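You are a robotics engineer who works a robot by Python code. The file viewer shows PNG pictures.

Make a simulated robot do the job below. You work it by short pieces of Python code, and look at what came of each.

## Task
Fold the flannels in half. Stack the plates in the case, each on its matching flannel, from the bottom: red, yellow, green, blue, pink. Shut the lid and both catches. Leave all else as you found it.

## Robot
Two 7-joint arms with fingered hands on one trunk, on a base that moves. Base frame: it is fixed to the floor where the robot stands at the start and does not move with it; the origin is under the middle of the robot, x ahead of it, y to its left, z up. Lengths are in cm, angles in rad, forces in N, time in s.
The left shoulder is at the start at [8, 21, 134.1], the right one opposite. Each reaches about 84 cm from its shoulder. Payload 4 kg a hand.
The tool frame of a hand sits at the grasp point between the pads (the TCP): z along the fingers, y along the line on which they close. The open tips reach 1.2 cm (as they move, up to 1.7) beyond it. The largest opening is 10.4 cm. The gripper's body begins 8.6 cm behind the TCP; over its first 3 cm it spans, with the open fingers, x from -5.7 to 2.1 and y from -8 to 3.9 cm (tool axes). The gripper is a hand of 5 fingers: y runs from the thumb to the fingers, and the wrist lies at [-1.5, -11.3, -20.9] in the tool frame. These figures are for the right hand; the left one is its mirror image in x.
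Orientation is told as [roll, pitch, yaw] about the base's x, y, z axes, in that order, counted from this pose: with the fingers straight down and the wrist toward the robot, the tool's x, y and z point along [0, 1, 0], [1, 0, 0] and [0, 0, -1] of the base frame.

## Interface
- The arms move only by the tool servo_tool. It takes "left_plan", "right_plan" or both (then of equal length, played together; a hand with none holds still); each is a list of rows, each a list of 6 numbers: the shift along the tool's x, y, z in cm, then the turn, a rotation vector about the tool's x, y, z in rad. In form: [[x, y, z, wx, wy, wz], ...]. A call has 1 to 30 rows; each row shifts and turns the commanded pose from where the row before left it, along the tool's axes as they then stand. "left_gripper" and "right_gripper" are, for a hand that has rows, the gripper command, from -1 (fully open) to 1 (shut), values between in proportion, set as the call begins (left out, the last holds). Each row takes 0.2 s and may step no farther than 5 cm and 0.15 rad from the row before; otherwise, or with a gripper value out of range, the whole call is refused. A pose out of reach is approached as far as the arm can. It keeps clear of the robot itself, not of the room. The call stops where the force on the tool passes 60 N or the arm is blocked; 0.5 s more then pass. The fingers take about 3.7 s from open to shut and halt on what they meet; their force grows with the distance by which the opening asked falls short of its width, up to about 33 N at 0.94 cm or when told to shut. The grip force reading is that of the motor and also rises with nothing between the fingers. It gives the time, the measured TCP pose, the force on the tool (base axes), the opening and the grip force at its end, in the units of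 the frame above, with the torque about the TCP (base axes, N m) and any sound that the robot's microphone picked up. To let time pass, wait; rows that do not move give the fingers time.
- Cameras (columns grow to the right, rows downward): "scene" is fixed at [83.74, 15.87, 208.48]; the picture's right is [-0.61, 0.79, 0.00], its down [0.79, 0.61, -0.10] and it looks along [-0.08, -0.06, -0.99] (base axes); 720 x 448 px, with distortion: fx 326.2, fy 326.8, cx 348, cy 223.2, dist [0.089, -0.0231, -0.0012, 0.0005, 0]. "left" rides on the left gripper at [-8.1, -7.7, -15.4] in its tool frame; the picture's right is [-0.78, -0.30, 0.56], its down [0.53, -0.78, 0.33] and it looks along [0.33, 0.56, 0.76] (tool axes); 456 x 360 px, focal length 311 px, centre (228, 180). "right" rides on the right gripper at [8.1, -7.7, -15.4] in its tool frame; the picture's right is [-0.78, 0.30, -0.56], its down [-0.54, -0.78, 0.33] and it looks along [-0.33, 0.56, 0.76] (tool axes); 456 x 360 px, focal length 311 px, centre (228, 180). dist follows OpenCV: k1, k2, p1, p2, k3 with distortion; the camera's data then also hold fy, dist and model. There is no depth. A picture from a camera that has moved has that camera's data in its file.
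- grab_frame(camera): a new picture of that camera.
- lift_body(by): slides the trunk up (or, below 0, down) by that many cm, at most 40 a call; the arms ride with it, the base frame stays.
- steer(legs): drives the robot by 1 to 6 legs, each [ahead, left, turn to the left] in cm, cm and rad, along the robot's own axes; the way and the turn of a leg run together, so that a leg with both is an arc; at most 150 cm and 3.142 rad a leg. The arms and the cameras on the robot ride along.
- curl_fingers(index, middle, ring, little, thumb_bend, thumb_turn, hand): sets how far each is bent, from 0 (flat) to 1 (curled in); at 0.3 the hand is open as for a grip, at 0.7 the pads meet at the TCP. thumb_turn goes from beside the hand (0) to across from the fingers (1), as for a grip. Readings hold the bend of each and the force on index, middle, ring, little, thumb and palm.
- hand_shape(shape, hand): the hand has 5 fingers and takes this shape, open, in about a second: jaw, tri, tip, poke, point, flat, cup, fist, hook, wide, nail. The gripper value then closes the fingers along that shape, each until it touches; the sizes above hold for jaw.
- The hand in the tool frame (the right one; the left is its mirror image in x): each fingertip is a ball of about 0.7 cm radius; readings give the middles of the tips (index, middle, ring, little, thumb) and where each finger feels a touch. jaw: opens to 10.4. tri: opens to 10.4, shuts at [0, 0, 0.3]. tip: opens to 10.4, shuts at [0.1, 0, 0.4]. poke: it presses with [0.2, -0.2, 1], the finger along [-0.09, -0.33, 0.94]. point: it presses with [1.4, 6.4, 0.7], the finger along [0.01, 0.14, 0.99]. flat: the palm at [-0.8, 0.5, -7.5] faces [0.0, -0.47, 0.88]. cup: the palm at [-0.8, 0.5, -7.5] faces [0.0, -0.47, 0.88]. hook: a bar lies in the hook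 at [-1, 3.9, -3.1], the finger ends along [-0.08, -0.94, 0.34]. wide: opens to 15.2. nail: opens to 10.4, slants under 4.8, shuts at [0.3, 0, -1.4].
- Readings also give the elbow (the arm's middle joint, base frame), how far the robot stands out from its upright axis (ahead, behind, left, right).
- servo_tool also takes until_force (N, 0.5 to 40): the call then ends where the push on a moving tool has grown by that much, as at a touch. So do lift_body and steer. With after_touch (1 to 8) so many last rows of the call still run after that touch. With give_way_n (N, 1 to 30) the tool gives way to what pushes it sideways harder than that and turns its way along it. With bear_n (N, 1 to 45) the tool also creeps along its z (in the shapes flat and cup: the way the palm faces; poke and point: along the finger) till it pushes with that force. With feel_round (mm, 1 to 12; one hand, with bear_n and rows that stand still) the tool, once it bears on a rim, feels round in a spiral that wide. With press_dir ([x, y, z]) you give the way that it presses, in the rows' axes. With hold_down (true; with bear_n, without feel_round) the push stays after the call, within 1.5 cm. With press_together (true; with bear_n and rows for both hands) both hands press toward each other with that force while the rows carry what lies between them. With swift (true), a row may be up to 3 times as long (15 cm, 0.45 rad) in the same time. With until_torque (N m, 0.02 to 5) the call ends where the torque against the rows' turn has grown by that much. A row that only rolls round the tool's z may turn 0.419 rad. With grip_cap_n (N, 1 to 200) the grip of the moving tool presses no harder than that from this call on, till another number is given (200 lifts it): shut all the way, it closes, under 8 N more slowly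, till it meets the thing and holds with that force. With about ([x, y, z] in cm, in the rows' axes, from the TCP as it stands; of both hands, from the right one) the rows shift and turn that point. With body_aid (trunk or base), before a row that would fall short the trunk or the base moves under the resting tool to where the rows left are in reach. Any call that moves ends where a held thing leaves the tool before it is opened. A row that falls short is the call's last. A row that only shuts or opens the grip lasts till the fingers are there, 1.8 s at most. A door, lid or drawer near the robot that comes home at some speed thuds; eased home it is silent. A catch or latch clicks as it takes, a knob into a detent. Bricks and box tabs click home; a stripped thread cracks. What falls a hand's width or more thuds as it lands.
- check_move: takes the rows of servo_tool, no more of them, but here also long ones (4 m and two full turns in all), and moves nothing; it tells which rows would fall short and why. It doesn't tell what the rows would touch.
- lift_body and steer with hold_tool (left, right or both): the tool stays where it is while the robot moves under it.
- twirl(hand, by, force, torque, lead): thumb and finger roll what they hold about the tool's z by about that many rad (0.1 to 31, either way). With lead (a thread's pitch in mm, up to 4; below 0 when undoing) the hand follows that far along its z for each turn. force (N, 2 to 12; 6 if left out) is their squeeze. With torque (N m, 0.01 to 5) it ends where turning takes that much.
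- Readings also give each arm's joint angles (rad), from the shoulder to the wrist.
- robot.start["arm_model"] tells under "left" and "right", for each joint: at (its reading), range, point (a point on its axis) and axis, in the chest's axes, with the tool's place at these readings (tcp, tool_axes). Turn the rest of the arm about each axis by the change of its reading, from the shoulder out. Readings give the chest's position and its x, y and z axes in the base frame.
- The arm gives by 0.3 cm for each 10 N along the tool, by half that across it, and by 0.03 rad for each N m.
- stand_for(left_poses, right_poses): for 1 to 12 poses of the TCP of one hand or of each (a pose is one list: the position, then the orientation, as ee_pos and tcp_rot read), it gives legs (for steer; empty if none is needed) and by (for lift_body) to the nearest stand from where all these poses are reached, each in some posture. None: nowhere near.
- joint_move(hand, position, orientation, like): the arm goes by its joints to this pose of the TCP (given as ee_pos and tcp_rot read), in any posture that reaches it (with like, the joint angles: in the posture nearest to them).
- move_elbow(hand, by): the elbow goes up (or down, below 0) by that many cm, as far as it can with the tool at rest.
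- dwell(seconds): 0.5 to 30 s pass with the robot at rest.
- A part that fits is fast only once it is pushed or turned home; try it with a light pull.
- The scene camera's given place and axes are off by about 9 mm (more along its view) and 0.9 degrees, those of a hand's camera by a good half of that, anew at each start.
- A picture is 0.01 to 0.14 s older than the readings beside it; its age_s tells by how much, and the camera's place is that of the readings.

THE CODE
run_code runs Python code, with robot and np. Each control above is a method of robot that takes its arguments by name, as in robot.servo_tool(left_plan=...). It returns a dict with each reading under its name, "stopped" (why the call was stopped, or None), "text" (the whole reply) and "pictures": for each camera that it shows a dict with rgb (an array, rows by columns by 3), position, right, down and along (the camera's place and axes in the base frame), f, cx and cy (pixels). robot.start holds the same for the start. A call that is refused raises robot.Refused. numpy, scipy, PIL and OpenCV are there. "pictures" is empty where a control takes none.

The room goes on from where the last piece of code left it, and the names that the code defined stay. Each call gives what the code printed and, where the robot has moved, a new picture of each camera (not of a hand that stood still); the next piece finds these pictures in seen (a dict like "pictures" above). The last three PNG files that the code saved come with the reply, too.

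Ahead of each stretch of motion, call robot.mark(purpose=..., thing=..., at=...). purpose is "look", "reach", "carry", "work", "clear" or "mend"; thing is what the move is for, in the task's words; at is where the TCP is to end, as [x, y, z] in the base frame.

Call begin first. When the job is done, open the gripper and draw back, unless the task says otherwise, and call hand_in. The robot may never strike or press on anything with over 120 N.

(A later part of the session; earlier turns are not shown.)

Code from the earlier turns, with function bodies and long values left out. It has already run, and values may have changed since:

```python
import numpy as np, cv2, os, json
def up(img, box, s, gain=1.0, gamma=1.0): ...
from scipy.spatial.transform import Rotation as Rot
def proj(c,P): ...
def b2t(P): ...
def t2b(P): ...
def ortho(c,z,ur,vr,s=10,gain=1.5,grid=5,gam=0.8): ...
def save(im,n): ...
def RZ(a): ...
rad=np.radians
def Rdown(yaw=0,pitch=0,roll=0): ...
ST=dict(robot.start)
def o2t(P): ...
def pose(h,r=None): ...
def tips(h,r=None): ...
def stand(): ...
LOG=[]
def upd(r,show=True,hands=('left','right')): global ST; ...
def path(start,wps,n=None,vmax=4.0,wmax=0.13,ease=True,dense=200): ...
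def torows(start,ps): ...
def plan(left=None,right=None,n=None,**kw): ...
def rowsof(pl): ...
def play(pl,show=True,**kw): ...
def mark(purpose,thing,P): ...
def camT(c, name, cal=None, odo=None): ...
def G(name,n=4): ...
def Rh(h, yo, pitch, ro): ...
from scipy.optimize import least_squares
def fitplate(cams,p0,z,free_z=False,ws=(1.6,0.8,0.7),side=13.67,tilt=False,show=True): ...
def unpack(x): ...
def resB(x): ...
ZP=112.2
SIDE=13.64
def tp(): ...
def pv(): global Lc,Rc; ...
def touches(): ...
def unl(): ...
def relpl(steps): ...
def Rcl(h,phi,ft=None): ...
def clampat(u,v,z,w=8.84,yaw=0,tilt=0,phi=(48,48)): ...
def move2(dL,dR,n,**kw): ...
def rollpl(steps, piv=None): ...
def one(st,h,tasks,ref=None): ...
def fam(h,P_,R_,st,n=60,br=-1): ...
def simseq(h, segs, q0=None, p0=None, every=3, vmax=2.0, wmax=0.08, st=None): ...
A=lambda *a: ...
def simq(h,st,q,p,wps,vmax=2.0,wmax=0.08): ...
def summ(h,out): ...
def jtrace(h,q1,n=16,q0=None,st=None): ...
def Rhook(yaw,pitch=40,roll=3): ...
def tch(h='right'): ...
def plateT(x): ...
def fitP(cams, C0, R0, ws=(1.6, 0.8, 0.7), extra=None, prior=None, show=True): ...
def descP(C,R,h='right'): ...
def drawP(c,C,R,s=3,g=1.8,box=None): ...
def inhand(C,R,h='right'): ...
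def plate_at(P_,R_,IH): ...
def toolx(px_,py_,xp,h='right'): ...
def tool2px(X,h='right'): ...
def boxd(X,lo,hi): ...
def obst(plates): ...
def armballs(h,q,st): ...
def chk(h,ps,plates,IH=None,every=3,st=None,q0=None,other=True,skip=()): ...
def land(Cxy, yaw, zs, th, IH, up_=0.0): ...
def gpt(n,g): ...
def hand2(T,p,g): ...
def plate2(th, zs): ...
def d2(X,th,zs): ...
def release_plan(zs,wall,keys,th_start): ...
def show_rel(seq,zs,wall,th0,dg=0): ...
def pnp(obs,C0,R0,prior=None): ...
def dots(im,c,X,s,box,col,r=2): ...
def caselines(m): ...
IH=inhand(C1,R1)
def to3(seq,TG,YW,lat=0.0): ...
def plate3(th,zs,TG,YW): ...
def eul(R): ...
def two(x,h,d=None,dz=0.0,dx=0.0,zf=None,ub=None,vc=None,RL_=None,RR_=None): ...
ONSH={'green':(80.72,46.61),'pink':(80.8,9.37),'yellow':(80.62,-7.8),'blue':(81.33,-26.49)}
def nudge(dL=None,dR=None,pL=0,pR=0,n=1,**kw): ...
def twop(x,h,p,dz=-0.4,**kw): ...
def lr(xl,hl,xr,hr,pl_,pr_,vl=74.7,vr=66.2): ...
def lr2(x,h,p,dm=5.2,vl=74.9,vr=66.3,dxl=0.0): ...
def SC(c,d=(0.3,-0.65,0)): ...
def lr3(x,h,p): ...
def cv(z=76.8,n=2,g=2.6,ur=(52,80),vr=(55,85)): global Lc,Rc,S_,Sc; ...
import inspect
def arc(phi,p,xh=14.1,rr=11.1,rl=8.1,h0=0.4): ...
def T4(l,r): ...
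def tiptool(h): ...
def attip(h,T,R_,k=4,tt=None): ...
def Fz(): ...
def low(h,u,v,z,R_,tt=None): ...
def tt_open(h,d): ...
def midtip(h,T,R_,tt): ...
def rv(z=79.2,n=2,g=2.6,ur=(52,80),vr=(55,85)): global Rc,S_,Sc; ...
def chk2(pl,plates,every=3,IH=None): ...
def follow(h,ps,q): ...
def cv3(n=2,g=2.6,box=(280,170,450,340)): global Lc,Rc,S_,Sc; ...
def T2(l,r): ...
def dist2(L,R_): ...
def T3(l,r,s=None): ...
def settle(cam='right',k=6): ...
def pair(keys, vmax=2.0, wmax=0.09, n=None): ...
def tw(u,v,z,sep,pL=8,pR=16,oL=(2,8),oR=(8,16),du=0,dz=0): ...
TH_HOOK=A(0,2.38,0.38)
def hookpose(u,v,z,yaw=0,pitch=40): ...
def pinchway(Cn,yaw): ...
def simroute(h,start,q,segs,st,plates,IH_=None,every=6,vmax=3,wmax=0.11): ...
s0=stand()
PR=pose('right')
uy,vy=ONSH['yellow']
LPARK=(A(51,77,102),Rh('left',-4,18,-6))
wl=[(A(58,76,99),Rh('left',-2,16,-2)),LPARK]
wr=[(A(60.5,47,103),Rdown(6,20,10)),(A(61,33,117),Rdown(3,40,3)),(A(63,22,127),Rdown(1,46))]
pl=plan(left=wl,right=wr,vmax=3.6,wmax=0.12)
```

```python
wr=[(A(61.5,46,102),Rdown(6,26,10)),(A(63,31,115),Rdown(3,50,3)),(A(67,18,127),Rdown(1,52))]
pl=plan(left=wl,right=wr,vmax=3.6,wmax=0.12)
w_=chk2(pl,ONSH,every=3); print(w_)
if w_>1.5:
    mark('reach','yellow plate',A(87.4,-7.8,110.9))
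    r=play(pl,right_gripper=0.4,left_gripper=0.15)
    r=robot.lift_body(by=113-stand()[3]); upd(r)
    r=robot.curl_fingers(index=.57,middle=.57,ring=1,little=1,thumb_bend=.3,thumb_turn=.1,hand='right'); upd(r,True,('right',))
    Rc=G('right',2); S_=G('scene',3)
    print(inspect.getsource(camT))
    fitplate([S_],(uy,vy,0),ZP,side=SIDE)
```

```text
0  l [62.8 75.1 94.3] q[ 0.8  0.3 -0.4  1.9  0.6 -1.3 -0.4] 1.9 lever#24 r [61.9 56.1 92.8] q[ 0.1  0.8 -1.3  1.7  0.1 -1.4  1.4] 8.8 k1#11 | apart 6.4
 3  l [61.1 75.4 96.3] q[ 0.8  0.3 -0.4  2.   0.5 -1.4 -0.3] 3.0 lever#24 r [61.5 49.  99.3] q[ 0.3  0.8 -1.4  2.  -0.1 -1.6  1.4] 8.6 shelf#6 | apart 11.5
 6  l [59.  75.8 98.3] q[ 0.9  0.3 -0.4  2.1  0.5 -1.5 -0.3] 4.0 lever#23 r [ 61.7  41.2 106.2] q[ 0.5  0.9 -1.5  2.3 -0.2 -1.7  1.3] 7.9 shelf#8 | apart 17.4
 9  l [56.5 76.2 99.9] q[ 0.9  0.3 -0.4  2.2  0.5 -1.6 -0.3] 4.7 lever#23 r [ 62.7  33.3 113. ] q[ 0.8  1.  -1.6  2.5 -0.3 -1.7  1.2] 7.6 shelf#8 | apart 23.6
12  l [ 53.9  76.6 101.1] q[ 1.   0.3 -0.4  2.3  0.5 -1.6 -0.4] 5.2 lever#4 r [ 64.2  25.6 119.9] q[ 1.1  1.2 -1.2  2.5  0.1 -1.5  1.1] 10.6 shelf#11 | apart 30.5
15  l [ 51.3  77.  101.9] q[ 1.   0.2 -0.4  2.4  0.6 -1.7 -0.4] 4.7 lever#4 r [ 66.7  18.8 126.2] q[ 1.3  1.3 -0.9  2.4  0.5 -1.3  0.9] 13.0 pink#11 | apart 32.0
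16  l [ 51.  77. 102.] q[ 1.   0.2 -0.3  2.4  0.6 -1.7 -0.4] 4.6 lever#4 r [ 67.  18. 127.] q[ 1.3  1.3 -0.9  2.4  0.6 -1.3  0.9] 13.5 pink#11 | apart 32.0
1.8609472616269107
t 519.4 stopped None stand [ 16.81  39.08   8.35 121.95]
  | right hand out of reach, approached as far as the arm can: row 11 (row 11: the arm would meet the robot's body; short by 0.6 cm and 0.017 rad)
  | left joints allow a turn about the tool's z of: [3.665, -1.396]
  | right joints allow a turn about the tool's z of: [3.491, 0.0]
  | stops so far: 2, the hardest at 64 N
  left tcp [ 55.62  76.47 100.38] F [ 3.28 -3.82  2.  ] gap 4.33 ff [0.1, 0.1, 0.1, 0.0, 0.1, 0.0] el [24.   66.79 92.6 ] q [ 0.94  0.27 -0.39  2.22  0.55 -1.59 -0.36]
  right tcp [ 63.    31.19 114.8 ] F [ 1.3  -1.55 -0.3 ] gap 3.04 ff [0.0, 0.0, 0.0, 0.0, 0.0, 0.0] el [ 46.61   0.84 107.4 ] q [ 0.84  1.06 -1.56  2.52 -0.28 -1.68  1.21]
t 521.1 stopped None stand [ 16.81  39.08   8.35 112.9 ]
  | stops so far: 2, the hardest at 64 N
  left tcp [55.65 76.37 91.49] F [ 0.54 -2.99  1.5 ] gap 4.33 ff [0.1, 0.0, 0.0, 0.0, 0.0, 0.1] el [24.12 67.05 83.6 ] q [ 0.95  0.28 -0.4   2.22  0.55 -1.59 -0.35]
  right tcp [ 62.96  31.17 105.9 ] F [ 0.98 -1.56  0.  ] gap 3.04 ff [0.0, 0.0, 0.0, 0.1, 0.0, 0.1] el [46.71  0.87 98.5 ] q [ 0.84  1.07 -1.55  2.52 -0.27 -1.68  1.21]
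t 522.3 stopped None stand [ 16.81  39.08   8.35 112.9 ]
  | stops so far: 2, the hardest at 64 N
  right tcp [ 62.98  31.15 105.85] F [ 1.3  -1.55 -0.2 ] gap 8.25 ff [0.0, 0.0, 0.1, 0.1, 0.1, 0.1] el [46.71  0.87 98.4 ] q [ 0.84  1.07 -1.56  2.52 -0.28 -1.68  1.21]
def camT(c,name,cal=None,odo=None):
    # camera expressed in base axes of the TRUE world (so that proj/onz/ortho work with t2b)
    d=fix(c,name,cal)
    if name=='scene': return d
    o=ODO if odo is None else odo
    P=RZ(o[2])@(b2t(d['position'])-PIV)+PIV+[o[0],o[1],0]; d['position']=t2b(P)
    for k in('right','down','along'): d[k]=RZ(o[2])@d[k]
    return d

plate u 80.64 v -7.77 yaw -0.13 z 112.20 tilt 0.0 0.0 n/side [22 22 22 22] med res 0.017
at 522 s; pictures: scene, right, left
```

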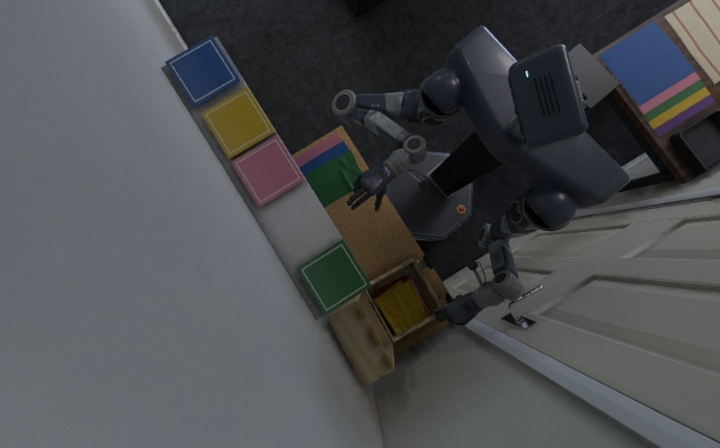

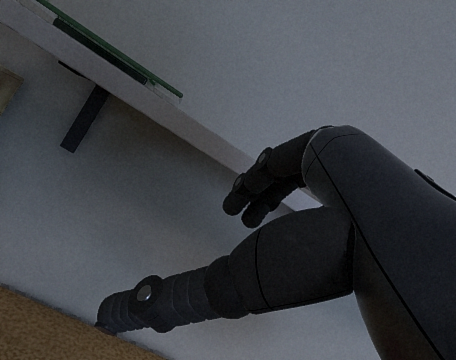

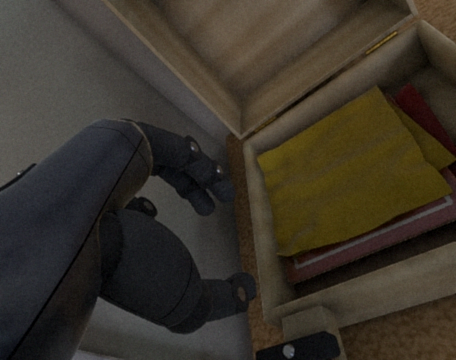

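```python
def cm(pl):
    rw=rowsof(pl); n=len(list(rw.values())[0]); 
    t=robot.check_move(**{a:b[:30] for a,b in rw.items()})['text']
    return [l for l in t.split('\n') if not l.startswith(('left_','right_','time','trunk travel','robot x','stands out','chest'))]
oth={k:v for k,v in ONSH.items() if k!='yellow'}
wr=[(A(66.5,26,112),Rdown(1,48)),(A(70,17,119.5),Rdown(0,46)),hookpose(81,vy+3,121,0,44),hookpose(uy+7.5,vy,117.5,0,41)]
wl=[(A(51,77,93),Rh('left',-4,18,-6))]
pl=plan(left=wl,right=wr,vmax=3.6,wmax=0.12)
print(chk2(pl,ONSH,every=3)); print(cm(pl))
```

```text
0  l [55.5 76.4 91.5] q[ 0.9  0.3 -0.4  2.2  0.5 -1.6 -0.3] 1.1 lever#2 r [ 63.5  30.5 106.7] q[ 0.9  1.1 -1.5  2.5 -0.2 -1.6  1.2] 5.9 shelf#8 | apart 26.1
 3  l [54.7 76.5 91.8] q[ 0.9  0.3 -0.4  2.2  0.5 -1.6 -0.4] 1.3 lever#2 r [ 67.2  24.6 113.5] q[ 1.   1.3 -1.   2.4  0.3 -1.6  1. ] 4.3 shelf#8 | apart 32.0
 6  l [53.8 76.6 92.1] q[ 1.   0.3 -0.4  2.3  0.5 -1.6 -0.4] 1.4 lever#3 r [ 70.1  16.8 119.5] q[ 1.1  1.3 -0.7  2.2  0.7 -1.4  0.7] 7.6 shelf#11 | apart 32.0
 9  l [52.9 76.7 92.4] q[ 1.   0.2 -0.4  2.3  0.5 -1.6 -0.4] 1.4 lever#3 r [ 73.3   6.8 119.6] q[ 1.3  1.2 -0.7  2.   0.9 -1.2  0.4] 4.6 pink#11 | apart 32.0
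12  l [51.9 76.9 92.7] q[ 1.   0.2 -0.4  2.3  0.6 -1.6 -0.4] 1.6 lever#3 r [ 77.4  -2.9 119.6] q[ 1.3  1.3 -0.6  1.6  1.1 -1.   0.1] 3.1 pink#11 | apart 32.0
15  l [51.1 77.  93. ] q[ 1.   0.2 -0.4  2.4  0.6 -1.7 -0.4] 1.5 lever#4 r [ 85.   -7.5 116.8] q[ 1.2  1.3 -0.7  1.2  1.2 -0.9 -0.2] 0.6 yellow#11 | apart 32.0
16  l [51. 77. 93.] q[ 1.   0.2 -0.4  2.4  0.6 -1.7 -0.4] 1.4 lever#4 r [ 86.1  -7.7 116.2] q[ 1.2  1.3 -0.7  1.2  1.2 -0.9 -0.2] 0.0 yellow#11 | apart 32.0
0.03604389969230226
['every row is in reach', 'left fingertips at the last pose, as now bent (base frame): [[76.6, 53.1, 93.3], [77.1, 54.9, 93.5], [72.2, 57.3, 98.2], [72.2, 58.4, 98.9], [71.4, 55.6, 91.7]]', 'right fingertips at the last pose, as now bent (base frame): [[79.9, -37.1, 117.8], [79.3, -38.7, 117.7], [72.2, -37.8, 120.3], [71.6, -38.7, 120.7], [74.8, -30.1, 113.5]]']
at 522 s; pictures: scene
```

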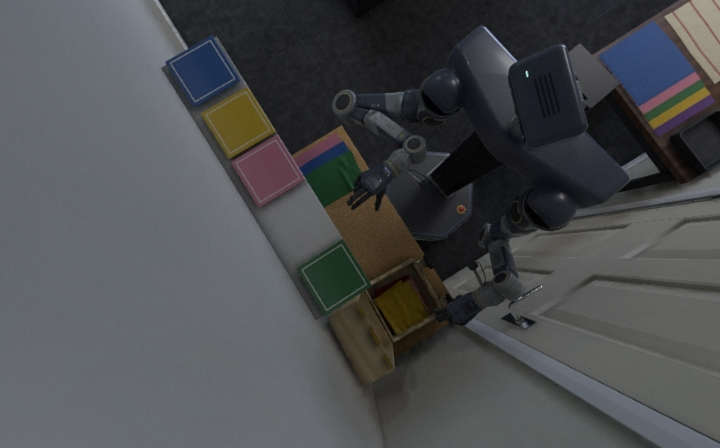

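```python
l=[l for l in LOG if l.get('time')==300.3][0]; TT_HOOK=np.array(l['right_fingertips']); print(TT_HOOK)
p=hookpose(uy+8.8,vy,112.15); print(np.round(p[0]+TT_HOOK@p[1].T,1))
wl=[(A(51,76.3,93),Rh('left',-6,17,-12))]
pl=plan(left=wl,right=wr,vmax=3.6,wmax=0.12)
chk2({'left':pl['left']},ONSH,every=8)
mark('reach','yellow plate',p[0])
r=play(pl); Rc=G('right',2); print(tips('right')); print(pose('right')[0]-wr[-1][0])
fitplate([Rc],(uy,vy,0),ZP,side=SIDE)
save(up(Rc['rgb'],(0,0,456,360),2,2.0,0.75),'b.png')
```

```text
[[ 0.63  2.47  0.36]
 [-1.13  2.45  0.43]
 [-2.45 -1.01 -6.22]
 [-3.58 -0.9  -6.75]
 [10.54 -3.55 -6.63]]
[[ 89.5  -7.2 112.3]
 [ 89.5  -8.9 112.1]
 [ 82.6 -10.4 114.9]
 [ 82.3 -11.6 115.3]
 [ 80.4   2.6 114.3]]
 0  l [55.5 76.4 91.5] q[ 0.9  0.3 -0.4  2.2  0.5 -1.6 -0.3] 1.2 lever#2 | apart 25.4
 8  l [53.2 76.3 92.3] q[ 0.9  0.2 -0.4  2.3  0.4 -1.6 -0.3] 2.9 lever#3 | apart 24.0
16  l [51.  76.3 93. ] q[ 0.9  0.2 -0.4  2.4  0.3 -1.6 -0.4] 3.6 lever#4 | apart 22.9
t 526.8 stopped None stand [ 16.81  39.08   8.35 112.85]
  | left joints allow a turn about the tool's z of: [3.84, -1.222]
  | right joints allow a turn about the tool's z of: [2.269, -1.047]
  | stops so far: 2, the hardest at 64 N
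  left tcp [51.02 76.33 92.88] F [ 1.31 -2.19  0.  ] gap 4.33 ff [0.1, 0.0, 0.0, 0.0, 0.0, 0.1] el [22.39 63.95 83.  ] q [ 0.96  0.16 -0.41  2.44  0.36 -1.64 -0.4 ]
  right tcp [ 86.19  -7.67 116.4 ] F [ 0.66 -1.25  0.8 ] gap 12.12 ff [0.0, 0.0, 0.0, 0.0, 0.0, 0.0] el [ 42.12  -5.73 104.1 ] q [ 1.16  1.33 -0.6   1.19  1.12 -0.94 -0.18]
[[ 88.48  -7.22 117.87]
 [ 88.33  -8.85 117.73]
 [ 81.22 -10.4  120.25]
 [ 81.07 -11.47 120.62]
 [ 79.1    2.73 119.68]]
[0.12 0.07 0.17]
plate u 80.37 v -7.49 yaw -0.05 z 112.20 tilt 0.0 0.0 n/side [22  0 14  5] med res 0.009
at 527 s; pictures: scene, right, left, b.png
```

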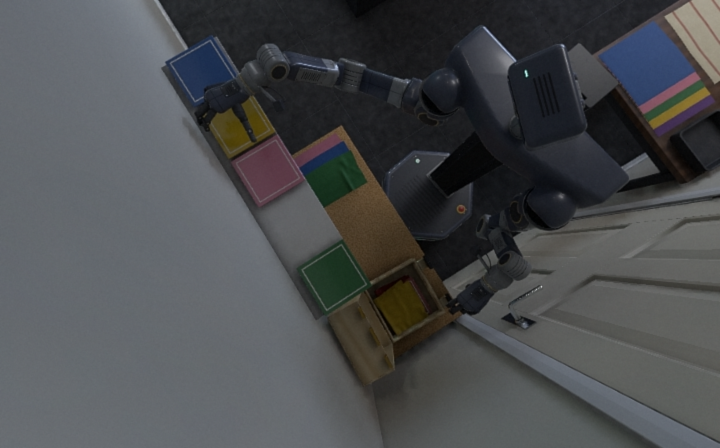

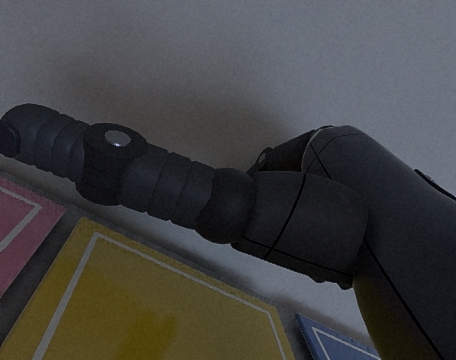

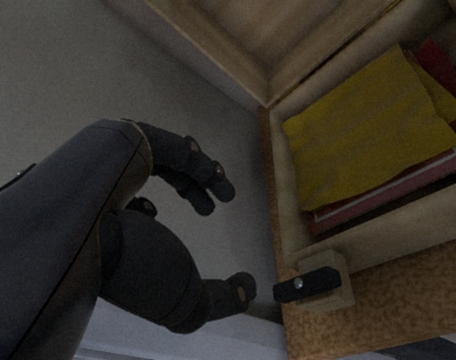

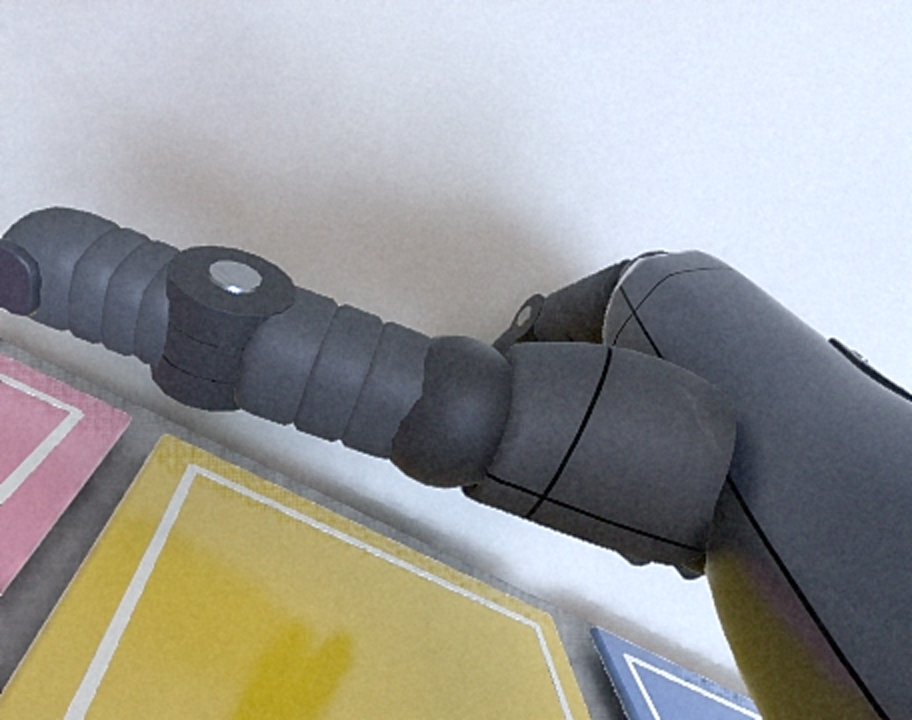

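```python
TH_HOOK=A(-0.25,2.46,0.4); Cy=(80.45,-7.55)
pl=plan(right=[hookpose(Cy[0]+9.2,Cy[1],115.0),hookpose(Cy[0]+9.2,Cy[1],112.15)],vmax=1.3)
r=play(pl,until_force=8) if False else play(pl); print(tips('right')[:2])
if not r['stopped'] and max(ST['right_finger forces'])<3:
    mark('work','yellow plate',A(82.4,Cy[1],110.9))
    pl=plan(right=[hookpose(84.55,Cy[1],112.15)],vmax=0.8); r=play(pl); print(tips('right')[:2])
S_=G('scene',3); Rc=G('right',2); x=fitplate([S_],(75.5,vy,0),ZP,side=SIDE); fitplate([Rc],(75.4,Cy[1],0),ZP,side=SIDE)
save(ortho(S_,ZP,(62,94),(-36,20),15,1.8),'a.png')
```

```text
t 528.5 stopped None stand [ 16.81  39.08   8.35 112.85]
  | right joints allow a turn about the tool's z of: [2.443, -1.222]
  | stops so far: 2, the hardest at 64 N
  right tcp [ 87.45  -7.18 110.91] F [-0.37 -1.94 -0.2 ] gap 12.12 ff [0.0, 0.1, 0.1, 0.1, 0.1, 0.1] el [ 41.98  -4.5  101.  ] q [ 1.13  1.22 -0.63  1.2   1.09 -0.89 -0.23]
[[ 89.77  -6.72 112.33]
 [ 89.62  -8.35 112.19]]
t 530.8 stopped None stand [ 16.81  39.08   8.35 112.89]
  | right joints allow a turn about the tool's z of: [2.967, -1.571]
  | stops so far: 2, the hardest at 64 N
  right tcp [ 82.41  -7.3  110.92] F [ 2.5  -1.65  0.3 ] gap 11.88 ff [1.1, 0.4, 0.0, 0.0, 0.1, 0.0] el [38.43 -5.28 99.1 ] q [ 1.26  1.15 -0.63  1.39  1.1  -0.96 -0.19]
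[[ 84.41  -6.53 111.98]
 [ 84.44  -8.36 112.23]]
plate u 75.50 v -7.79 yaw -1.55 z 112.20 tilt 0.0 0.0 n/side [12 13 18  0] med res 0.016
few 0
at 531 s; pictures: scene, right, a.png
```

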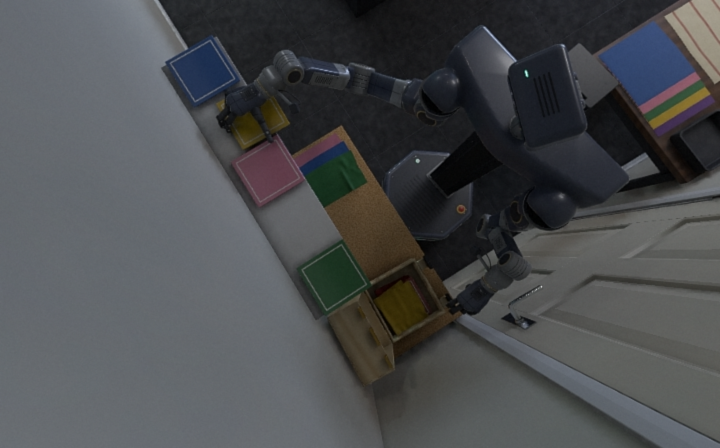

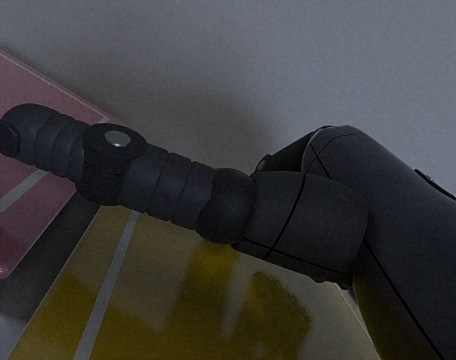

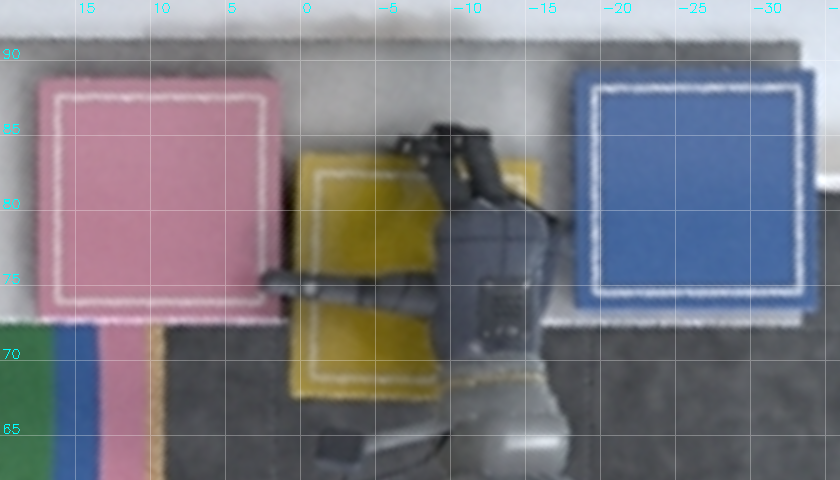

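```python
Cn=(75.3,-7.55); yw=-1.5
PR=pose('right'); oth={k:v for k,v in ONSH.items() if k!='yellow'}; ONSH['yellow']=Cn
mark('reach','yellow plate',A(69.7,-7.4,112))
pl=plan(right=[(PR[0]+A(0.5,0,1),PR[1]),(PR[0]+A(-0.5,0,5.8),PR[1])],vmax=2.2,ease=False); r=play(pl,show=False)
pw=pinchway(Cn,yw)
pl=plan(right=pw[:4],vmax=2.6,wmax=0.1); chk('right',pl['right'],ONSH,every=4,other=False); t_=cm(pl); print(t_[0])
if t_[0].startswith('every'):
    r=play(pl,right_gripper=0.3,grip_cap_n=200); Rc=G('right',3); S_=G('scene',3)
    print(tips('right')[[0,1,4]])
    fitplate([S_],(75.5,vy,rad(-1.5)),ZP,side=SIDE); fitplate([Rc],(*Cn,rad(-1.5)),ZP,side=SIDE)
    save(drawP(Rc,A(*Cn,ZP),RZ(rad(yw)),2),'b.png')
```

```text
0 [ 81.1  -7.3 117.2] q [ 1.3  1.3 -0.6  1.3  1.1 -1.  -0.1] dq0.02  hand 5.2 yellow#8 
 4 [ 71.9  -7.6 119. ] q [ 1.5  1.1 -0.5  1.7  1.2 -1.  -0.2] dq0.09  hand 7.5 yellow#8 
 8 [ 64.9  -7.3 116.2] q [ 1.6  0.6 -0.4  1.9  1.5 -0.8 -0.7] dq0.22  hand 5.3 yellow#8 
11 [ 65.5  -7.3 112. ] q [ 1.5  0.4 -0.3  1.8  2.  -0.7 -1.3] dq0.11  hand 1.4 yellow#8 
every row is in reach
t 535.2 stopped None stand [ 16.81  39.08   8.35 112.92]
  | right joints allow a turn about the tool's z of: [0.524, -2.967]
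  | stops so far: 2, the hardest at 64 N
  right tcp [ 65.56  -7.28 111.9 ] F [ 0.08 -3.48 -1.6 ] gap 3.78 ff [0.0, 0.0, 0.0, 0.0, 0.0, 0.0] el [29.48 11.13 84.  ] q [ 1.44  0.34 -0.3   1.82  1.96 -0.76 -1.31]
[[ 66.13  -6.42 114.38]
 [ 66.12  -8.11 114.38]
 [ 65.68  -7.29 109.37]]
plate u 75.47 v -7.81 yaw -1.88 z 112.20 tilt 0.0 0.0 n/side [22 22 22 22] med res 0.017
few 0
at 535 s; pictures: scene, right, b.png
```

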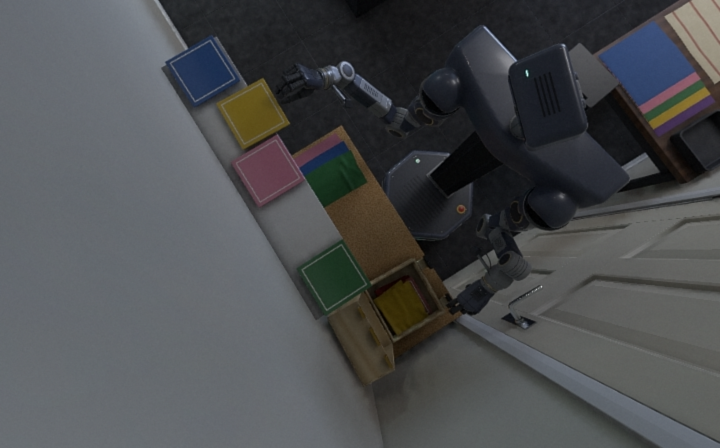

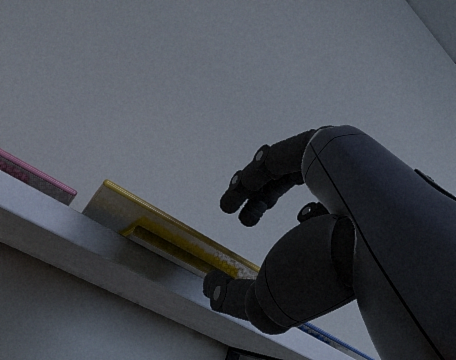

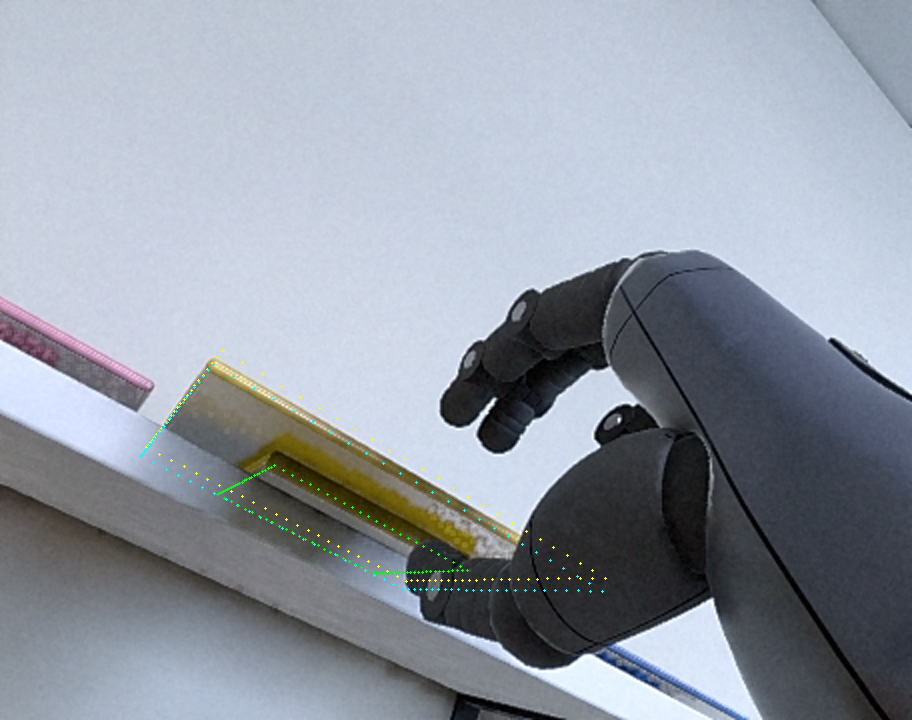

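```python
Cn=(75.42,-7.62); yw=-1.8
pw=pinchway(Cn,yw)
pl=plan(right=[pw[4]],vmax=1.0); r=play(pl,right_gripper=0.55,show=False)
r=nudge(None,(0,0,0),0,0,n=6,right_gripper=1.0); print(ST['right_finger_force'])
S_=G('scene',3); x=fitplate([S_],(75.5,vy,rad(-1.8)),ZP,side=SIDE)
```

```text
t 539.0 stopped None stand [ 16.81  39.08   8.35 112.94]
  | right joints allow a turn about the tool's z of: [0.349, -5.585]
  | stops so far: 2, the hardest at 64 N
  right tcp [ 69.79  -7.37 111.98] F [ 0.49 -2.27  0.5 ] gap 0.0 ff [15.0, 17.5, 0.0, 0.0, 31.4, 0.0] el [30.94  9.75 84.6 ] q [ 1.33  0.4  -0.32  1.72  2.06 -0.66 -1.49]
33.1
plate u 75.47 v -7.81 yaw -1.87 z 112.20 tilt 0.0 0.0 n/side [22 15 22 22] med res 0.017
at 539 s; pictures: scene, right
```

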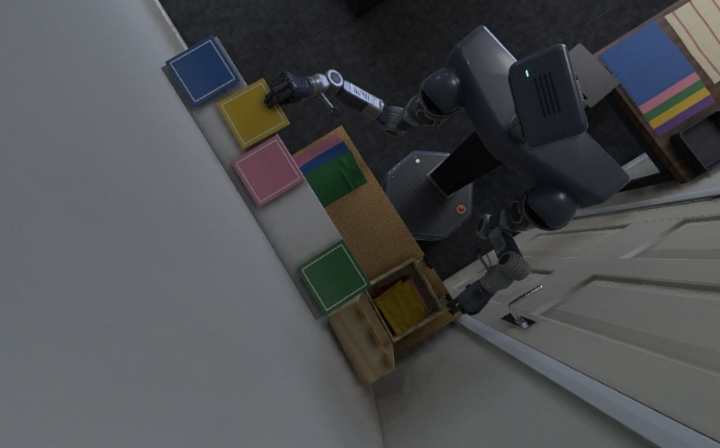

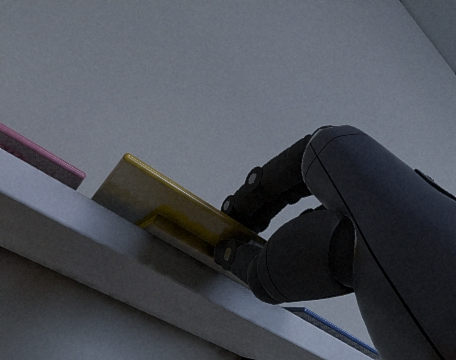

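```python
del ONSH['yellow']
PR=pose('right'); v0=PR[0][1]
w1=[(A(69.8,v0,116.3),Rdown(yw,87)),(A(67.5,v0+0.3,121),Rdown(yw,75)),(A(63,v0+2,124.5),Rdown(0,63))]
w2=[(A(58.5,8,126.5),Rdown(8,56)),(A(58,27,126),Rdown(32,54)),(A(58,45,121),Rdown(62,53)),(A(60.8,59,111.5),Rdown(85,52)),(A(64,63.5,102),Rdown(87,55))]
pl=plan(right=w1+w2,vmax=3.2,wmax=0.09); print(len(pl['right'])); chk('right',pl['right'],ONSH,IH,every=3)
rw=torows(pose('right'),pl['right'][1::2]); print([l for l in robot.check_move(right_plan=rw)['text'].split('\n')][:2])
```

```text
34
 0 [ 69.8  -7.4 113.1] q [ 1.3  0.4 -0.3  1.7  2.  -0.6 -1.4] dq0.04  hand 1.8 shelf#11 plate -1.0 shelf
 1 [ 69.8  -7.4 115.4] q [ 1.4  0.5 -0.4  1.7  1.9 -0.6 -1.3] dq0.14  hand 3.5 shelf#11 plate 0.6 shelf
 2 [ 69.5  -7.3 117.9] q [ 1.5  0.6 -0.5  1.8  1.7 -0.6 -1. ] dq0.31  hand 5.9 shelf#11 plate 1.5 pink
 3 [ 68.4  -7.2 119.8] q [ 1.6  0.7 -0.5  1.8  1.5 -0.6 -0.7] dq0.33  hand 8.1 shelf#11 plate 2.0 pink
 6 [ 63.1  -5.5 124.4] q [ 1.7  1.1 -0.5  1.9  1.4 -0.9 -0.1] dq0.12  hand 14.9 shelf#11 plate 3.2 pink
 9 [ 59.4   2.6 126.2] q [ 1.8  1.2 -0.5  2.1  1.5 -1.1  0.1] dq0.10  hand 17.9 pink#11 plate 5.4 pink
12 [ 58.3  11.8 126.5] q [ 1.7  1.3 -0.4  2.2  1.5 -1.1  0.4] dq0.05  hand 18.8 pink#8 plate 5.4 pink
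15 [ 58.1  21.1 126.2] q [ 1.6  1.5 -0.5  2.3  1.5 -1.   0.5] dq0.06  hand 18.9 pink#8 plate 4.8 pink
18 [ 58.   30.4 125.6] q [ 1.4  1.6 -0.6  2.3  1.4 -0.9  0.7] dq0.08  hand 19.0 shelf#8 plate 4.9 shelf
21 [ 58.   39.4 123.2] q [ 1.1  1.6 -0.8  2.3  1.3 -0.8  0.7] dq0.09  hand 16.5 green#8 plate 2.4 green
24 [ 58.2  48.  119.7] q [ 0.8  1.5 -1.   2.1  1.2 -0.6  0.5] dq0.09  hand 14.3 green#8 plate 3.0 shelf
27 [ 59.7  55.7 114.8] q [ 0.6  1.5 -1.3  1.9  1.5 -0.3  0. ] dq0.25  hand 11.0 green#5 plate 4.7 green
28 [ 60.4  57.9 112.7] q [ 0.5  1.4 -1.3  1.8  1.8 -0.4 -0.3] dq0.36  hand 8.9 green#5 plate 4.6 green
30 [ 62.   61.3 107.8] q [ 0.4  1.2 -1.2  1.6  1.9 -0.4 -0.7] dq0.15  hand 5.4 shelf#2 plate 4.0 other
33 [ 64.   63.5 102. ] q [ 0.3  1.  -1.1  1.4  2.  -0.5 -1.1] dq0.06  hand 4.0 shelf#2 plate 2.8 other
['every row is in reach', 'right fingertips at the last pose, as now bent (base frame): [[80.9, 38.5, 102.2], [82.4, 37.8, 102.2], [81.4, 31.4, 104.9], [82.2, 30.5, 105.3], [81.2, 37.3, 101.3]]']
at 539 s; pictures: scene
```

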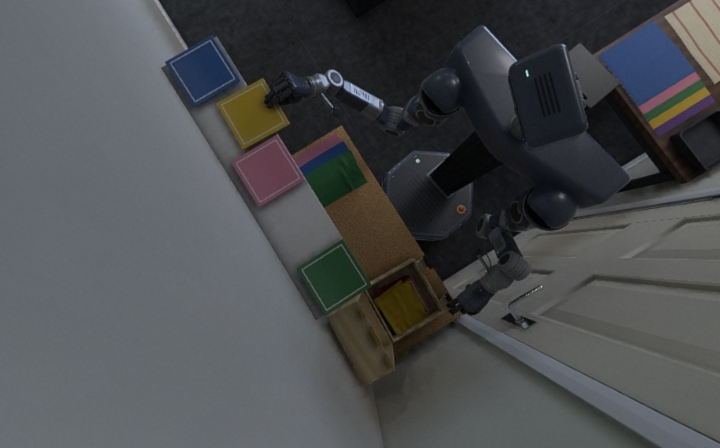

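```python
w1=[(A(69.8,v0,116.6),Rdown(yw,87)),(A(67.8,v0+0.3,121.3),Rdown(yw,75)),(A(64,v0+3,124.8),Rdown(0,63))]
pl=plan(right=w1,vmax=2.0,wmax=0.07)
mark('carry','yellow plate',A(65.4,66,87))
r=play(pl); S_=G('scene',3); Rc=G('right',2)
C_,R_=plate_at(*pose('right'),IH); descP(C_,R_)
out=fitP([S_,Rc],C_,R_,prior=pose('right')[0]); save(drawP(Rc,*out,2),'b.png')
```

```text
t 541.6 stopped None stand [ 16.81  39.08   8.35 112.85]
  | right joints allow a turn about the tool's z of: [2.094, -2.443]
  | stops so far: 2, the hardest at 64 N
  right tcp [ 64.05  -4.5  124.74] F [ 1.21 -1.9  -4.3 ] gap 0.0 ff [17.7, 15.1, 0.1, 0.0, 47.0, 0.0] el [30.09 -5.5  96.  ] q [ 1.59  1.03 -0.37  1.96  1.31 -1.04 -0.08]
plate C [ 68.73  -4.59 121.24] yaw/pitch/roll [-1.28 38.55 -1.69]  TCP in plate [-5.84 -0.01 -0.17]
  bottom corners [[74.7, 3.3, 115.7], [74.6, -12.7, 116.0], [62.2, 3.5, 125.6], [62.1, -12.5, 126.0]]
  in hand: droop 11.2 swing -1.0 roll -1.3
n/side [ 2  9 22  9] med res 0.012
plate C [ 68.43  -4.76 120.92] yaw/pitch/roll [-0.05 43.56  0.72]  TCP in plate [-5.8   0.26 -0.26]
  bottom corners [[74.0, 3.2, 115.1], [73.8, -12.8, 115.0], [62.4, 3.3, 126.1], [62.2, -12.7, 126.0]]
  in hand: droop 16.2 swing -0.1 roll 0.5
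at 542 s; pictures: scene, right, b.png
```

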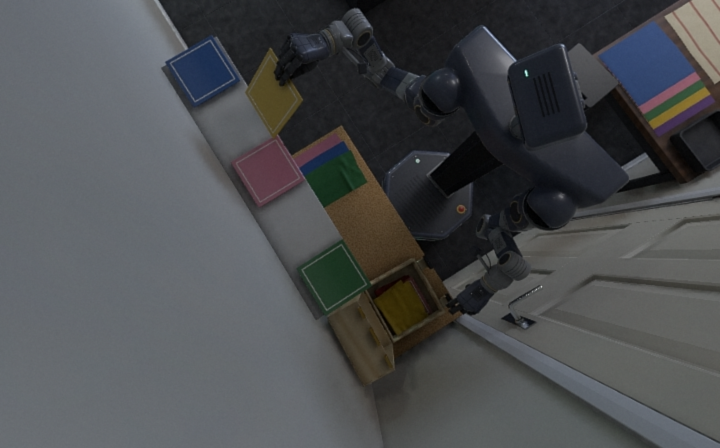

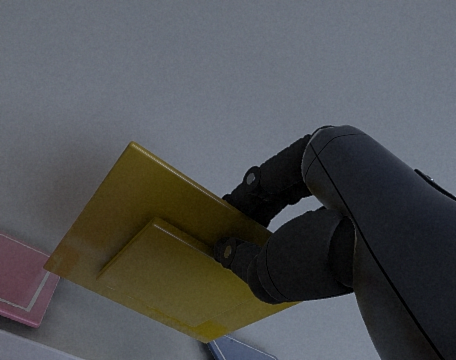

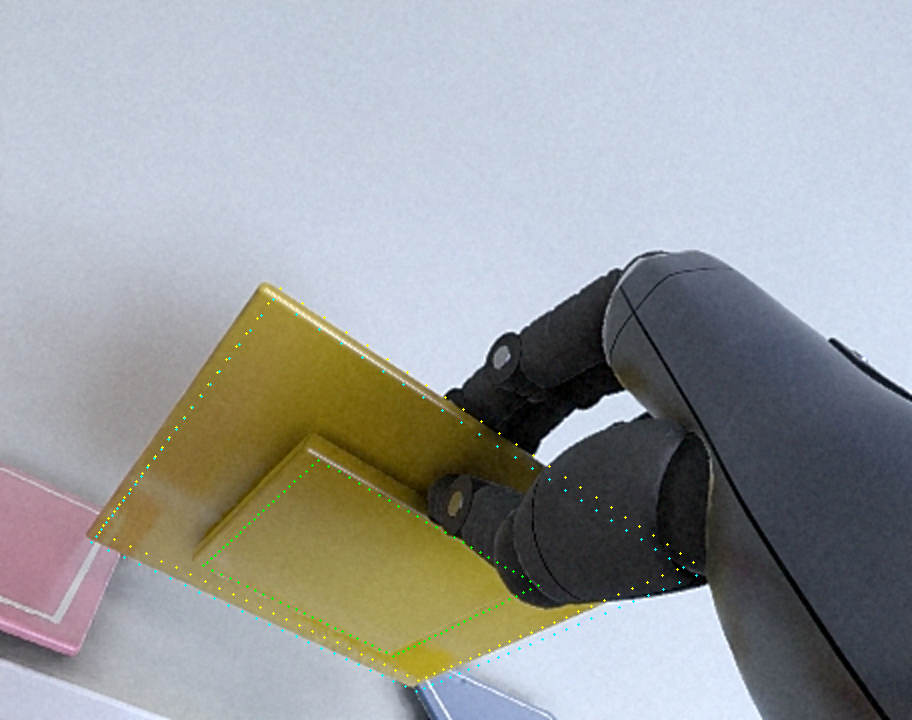

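```python
def pnp2(c,obs,C0,R0):
    X=np.array([o[0] for o in obs],float); U=np.array([o[1] for o in obs],float)
    def res(y):
        Rr=R0@Rot.from_rotvec(y[3:]).as_matrix(); return (proj(c,t2b(X@Rr.T+C0+y[:3]))-U).ravel()
    s=least_squares(res,np.zeros(6)); print('px res',np.round(s.fun,1)); return C0+s.x[:3],R0@Rot.from_rotvec(s.x[3:]).as_matrix()
obs=[((-8,8,0),(262,283)),((8,8,-.5),(87,538)),((8,-8,-.5),(415,686)),((-4.35,4.35,-1.2),(308,448)),((4.35,4.35,-1.2),(194,559)),((4.35,-4.35,-1.2),(388,653))]
obs=[(a,((b[0]+.5)/2-.5,(b[1]+.5)/2-.5)) for a,b in obs]
C2,R2=pnp2(Rc,obs,*out); descP(C2,R2); IH_red=IH
save(drawP(Rc,C2,R2,2),'b.png')
```

```text
px res [ 0.6 -1.6  0.2  0.3 -1.1  0.4 -1.4  1.8  1.6  0.6  0.1 -1.3]
plate C [ 68.65  -4.43 120.95] yaw/pitch/roll [-1.15 43.59  0.18]  TCP in plate [-5.94 -0.16 -0.43]
  bottom corners [[74.3, 3.5, 115.1], [73.9, -12.5, 115.1], [62.7, 3.7, 126.1], [62.3, -12.3, 126.1]]
  in hand: droop 16.3 swing -0.9 roll 0.5
at 542 s; pictures: b.png
```

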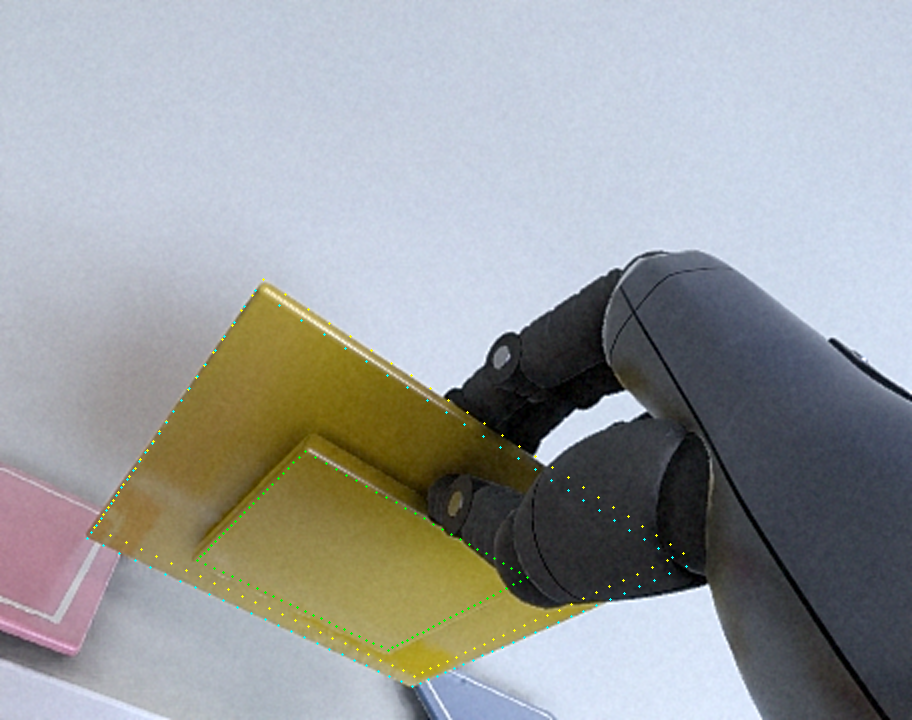

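```python
IH=inhand(C2,R2); YW=87.7; TG=(66.0,70.0); zs=79.1
w2=[(A(59.5,10,126.7),Rdown(10,57)),(A(58.5,27,126.3),Rdown(32,55)),(A(58,44,122),Rdown(60,53)),(A(60.8,58,112.5),Rdown(84,52)),(A(64,63.5,103),Rdown(87,55)),land(TG,YW,zs,45,IH,6)]
pl=plan(right=w2,vmax=3.4,wmax=0.1); print(len(pl['right'])); chk('right',pl['right'],ONSH,IH,every=3)
print(cm(pl)[0]); print(w2[-1][0],eul(w2[-1][1]))
```

```text
28
 0 [ 63.6  -3.4 125. ] q [ 1.6  1.  -0.4  2.   1.3 -1.1 -0.1] dq0.01  hand 14.8 pink#11 plate 3.0 pink
 3 [ 60.4   5.1 126.4] q [ 1.6  1.2 -0.3  2.1  1.4 -1.2  0.2] dq0.10  hand 17.4 pink#11 plate 4.6 pink
 6 [ 59.1  15.1 126.7] q [ 1.5  1.3 -0.3  2.2  1.4 -1.2  0.4] dq0.05  hand 18.3 pink#8 plate 4.7 pink
 9 [ 58.6  25.2 126.4] q [ 1.3  1.4 -0.4  2.3  1.4 -1.1  0.6] dq0.07  hand 19.1 shelf#8 plate 5.1 shelf
12 [ 58.2  35.2 124.9] q [ 1.1  1.5 -0.6  2.3  1.3 -1.   0.6] dq0.09  hand 17.7 green#8 plate 3.9 shelf
15 [ 58.   44.8 121.7] q [ 0.8  1.4 -0.8  2.2  1.2 -0.8  0.5] dq0.09  hand 15.5 green#8 plate 3.2 shelf
18 [ 59.4  53.4 116.7] q [ 0.6  1.3 -1.1  1.9  1.3 -0.6  0.1] dq0.17  hand 11.9 green#8 plate 4.4 green
21 [ 61.8  60.1 109.5] q [ 0.4  1.1 -1.1  1.6  1.7 -0.5 -0.6] dq0.16  hand 6.1 shelf#2 plate 4.4 green
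24 [ 64.6  64.7 101. ] q [ 0.2  0.9 -1.   1.3  2.  -0.6 -1.1] dq0.21  hand 4.3 shelf#2 plate 3.1 other
27 [66.1 68.2 95. ] q [-0.   0.8 -0.8  1.   2.2 -0.7 -1.6] dq0.07  hand 6.4 lidmid#5 plate 2.3 lidlo
every row is in reach
[66.09 68.19 95.01] [ 89 -61   0]
at 542 s; pictures: scene
```

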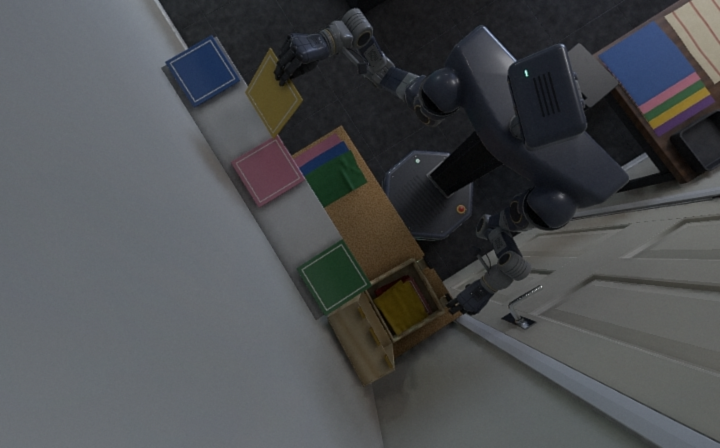

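```python
r=play(pl); S_=G('scene',3); Sc=SC(S_); Rc=G('right',2); Lc=G('left',2)
C_,R_=plate_at(*pose('right'),IH); descP(C_,R_)
out=fitP([Sc,Lc],C_,R_,prior=pose('right')[0]); save(np.hstack([drawP(Lc,C_,R_,2,2.4),drawP(Rc,C_,R_,2,2.4)]),'b.png')
```

```text
t 548.2 stopped None stand [ 16.81  39.08   8.35 112.91]
  | right joints allow a turn about the tool's z of: [0.524, -1.92]
  | stops so far: 2, the hardest at 64 N
  right tcp [65.81 68.09 94.78] F [ 1.14  1.57 -3.3 ] gap 0.0 ff [17.5, 15.7, 0.1, 0.0, 37.6, 0.0] el [47.45 21.62 90.3 ] q [-0.04  0.77 -0.74  1.07  2.15 -0.72 -1.56]
plate C [65.8  72.56 90.83] yaw/pitch/roll [88.05 45.6  -0.06]  TCP in plate [-5.94 -0.16 -0.43]
  bottom corners [[58.0, 78.1, 84.8], [74.0, 77.5, 84.8], [57.6, 66.9, 96.2], [73.6, 66.3, 96.2]]
  in hand: droop 16.3 swing -0.9 roll 0.5
few 0
at 548 s; pictures: scene, right, b.png
```

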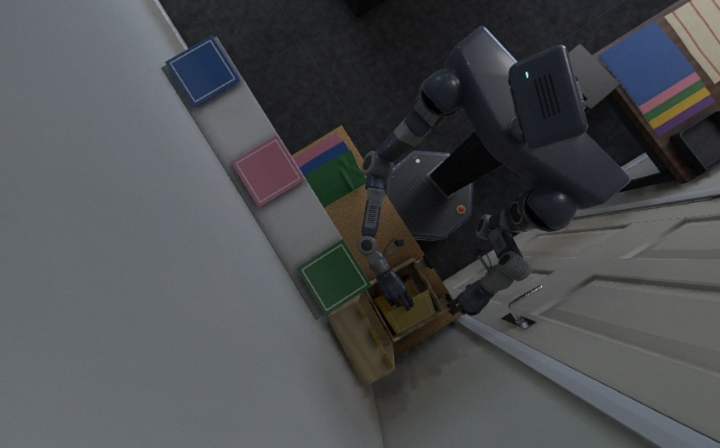

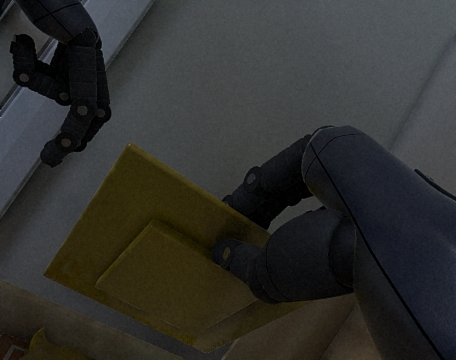

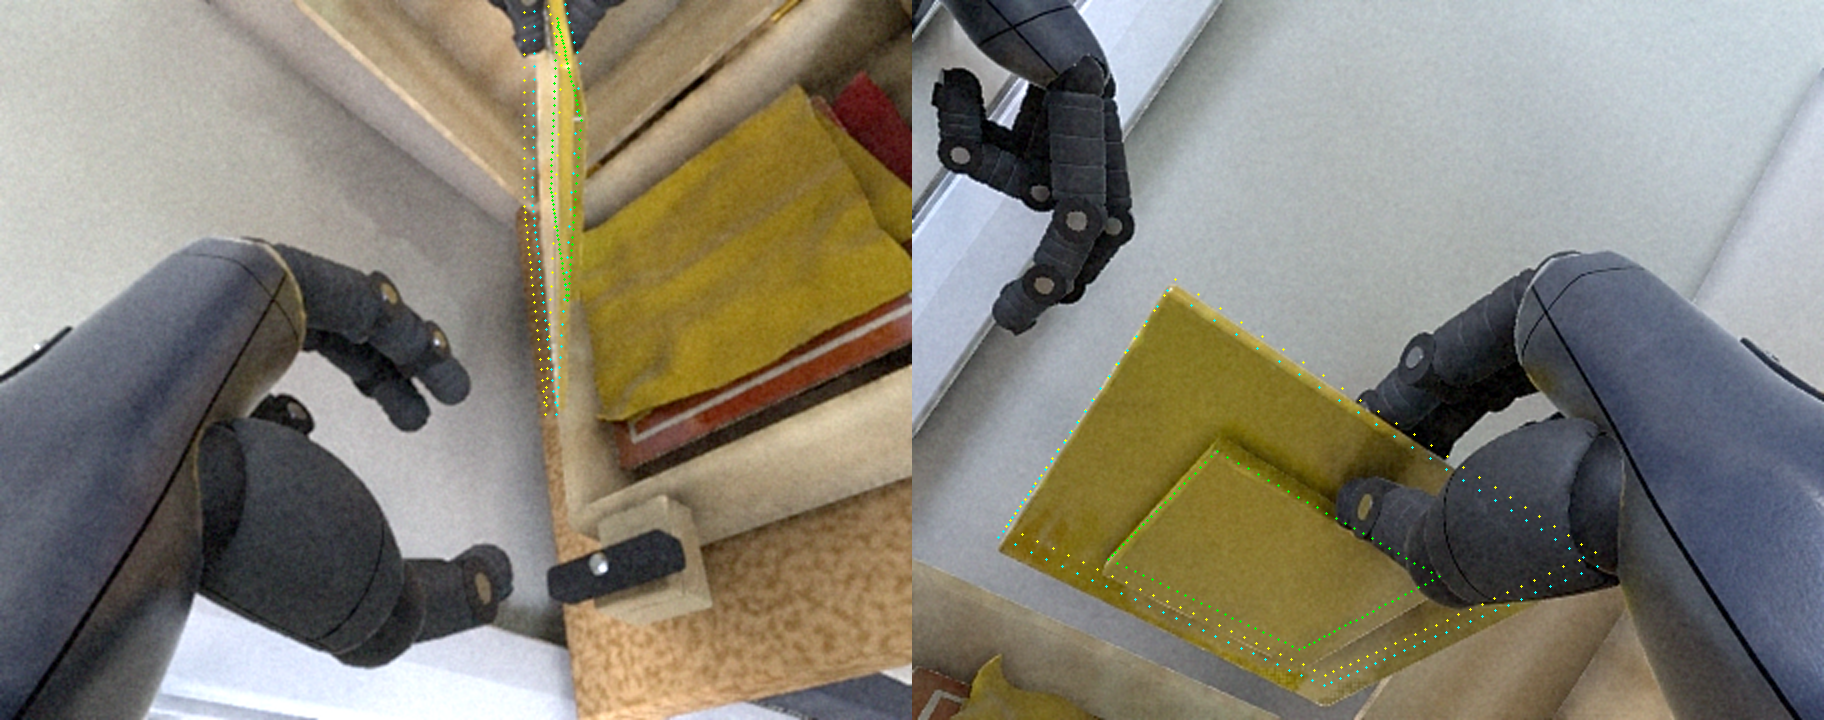

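```python
save(up(Rc['rgb'],(30,130,300,360),4,2.8,0.8),'a.png')
obs=[((-8,8,0),(260,287)),((8,8,-.5),(87,551)),((8,-8,-.5),(410,707)),((-4.35,4.35,-1.2),(305,449)),((4.35,4.35,-1.2),(193,572))]
obs=[(a,((b[0]+.5)/2-.5,(b[1]+.5)/2-.5)) for a,b in obs]
C2,R2=pnp2(Rc,obs,C_,R_); descP(C2,R2)
save(np.hstack([drawP(Lc,C2,R2,2,2.4),drawP(Rc,C2,R2,2,2.4)]),'b.png'); save(drawP(Sc,C2,R2,7,2.2,(360,260,460,360)),'c.png')
```

```text
px res [ 1.1 -1.3  0.1  1.  -0.4 -0.4 -1.9  1.4  1.  -0.7]
plate C [66.02 73.07 90.37] yaw/pitch/roll [86.36 49.15  0.59]  TCP in plate [-6.59 -0.12 -0.89]
  bottom corners [[58.3, 78.5, 84.1], [74.3, 77.4, 83.9], [57.7, 68.0, 96.2], [73.6, 66.9, 96.0]]
  in hand: droop 19.9 swing -1.9 roll 1.9
at 548 s; pictures: a.png, b.png, c.png
```

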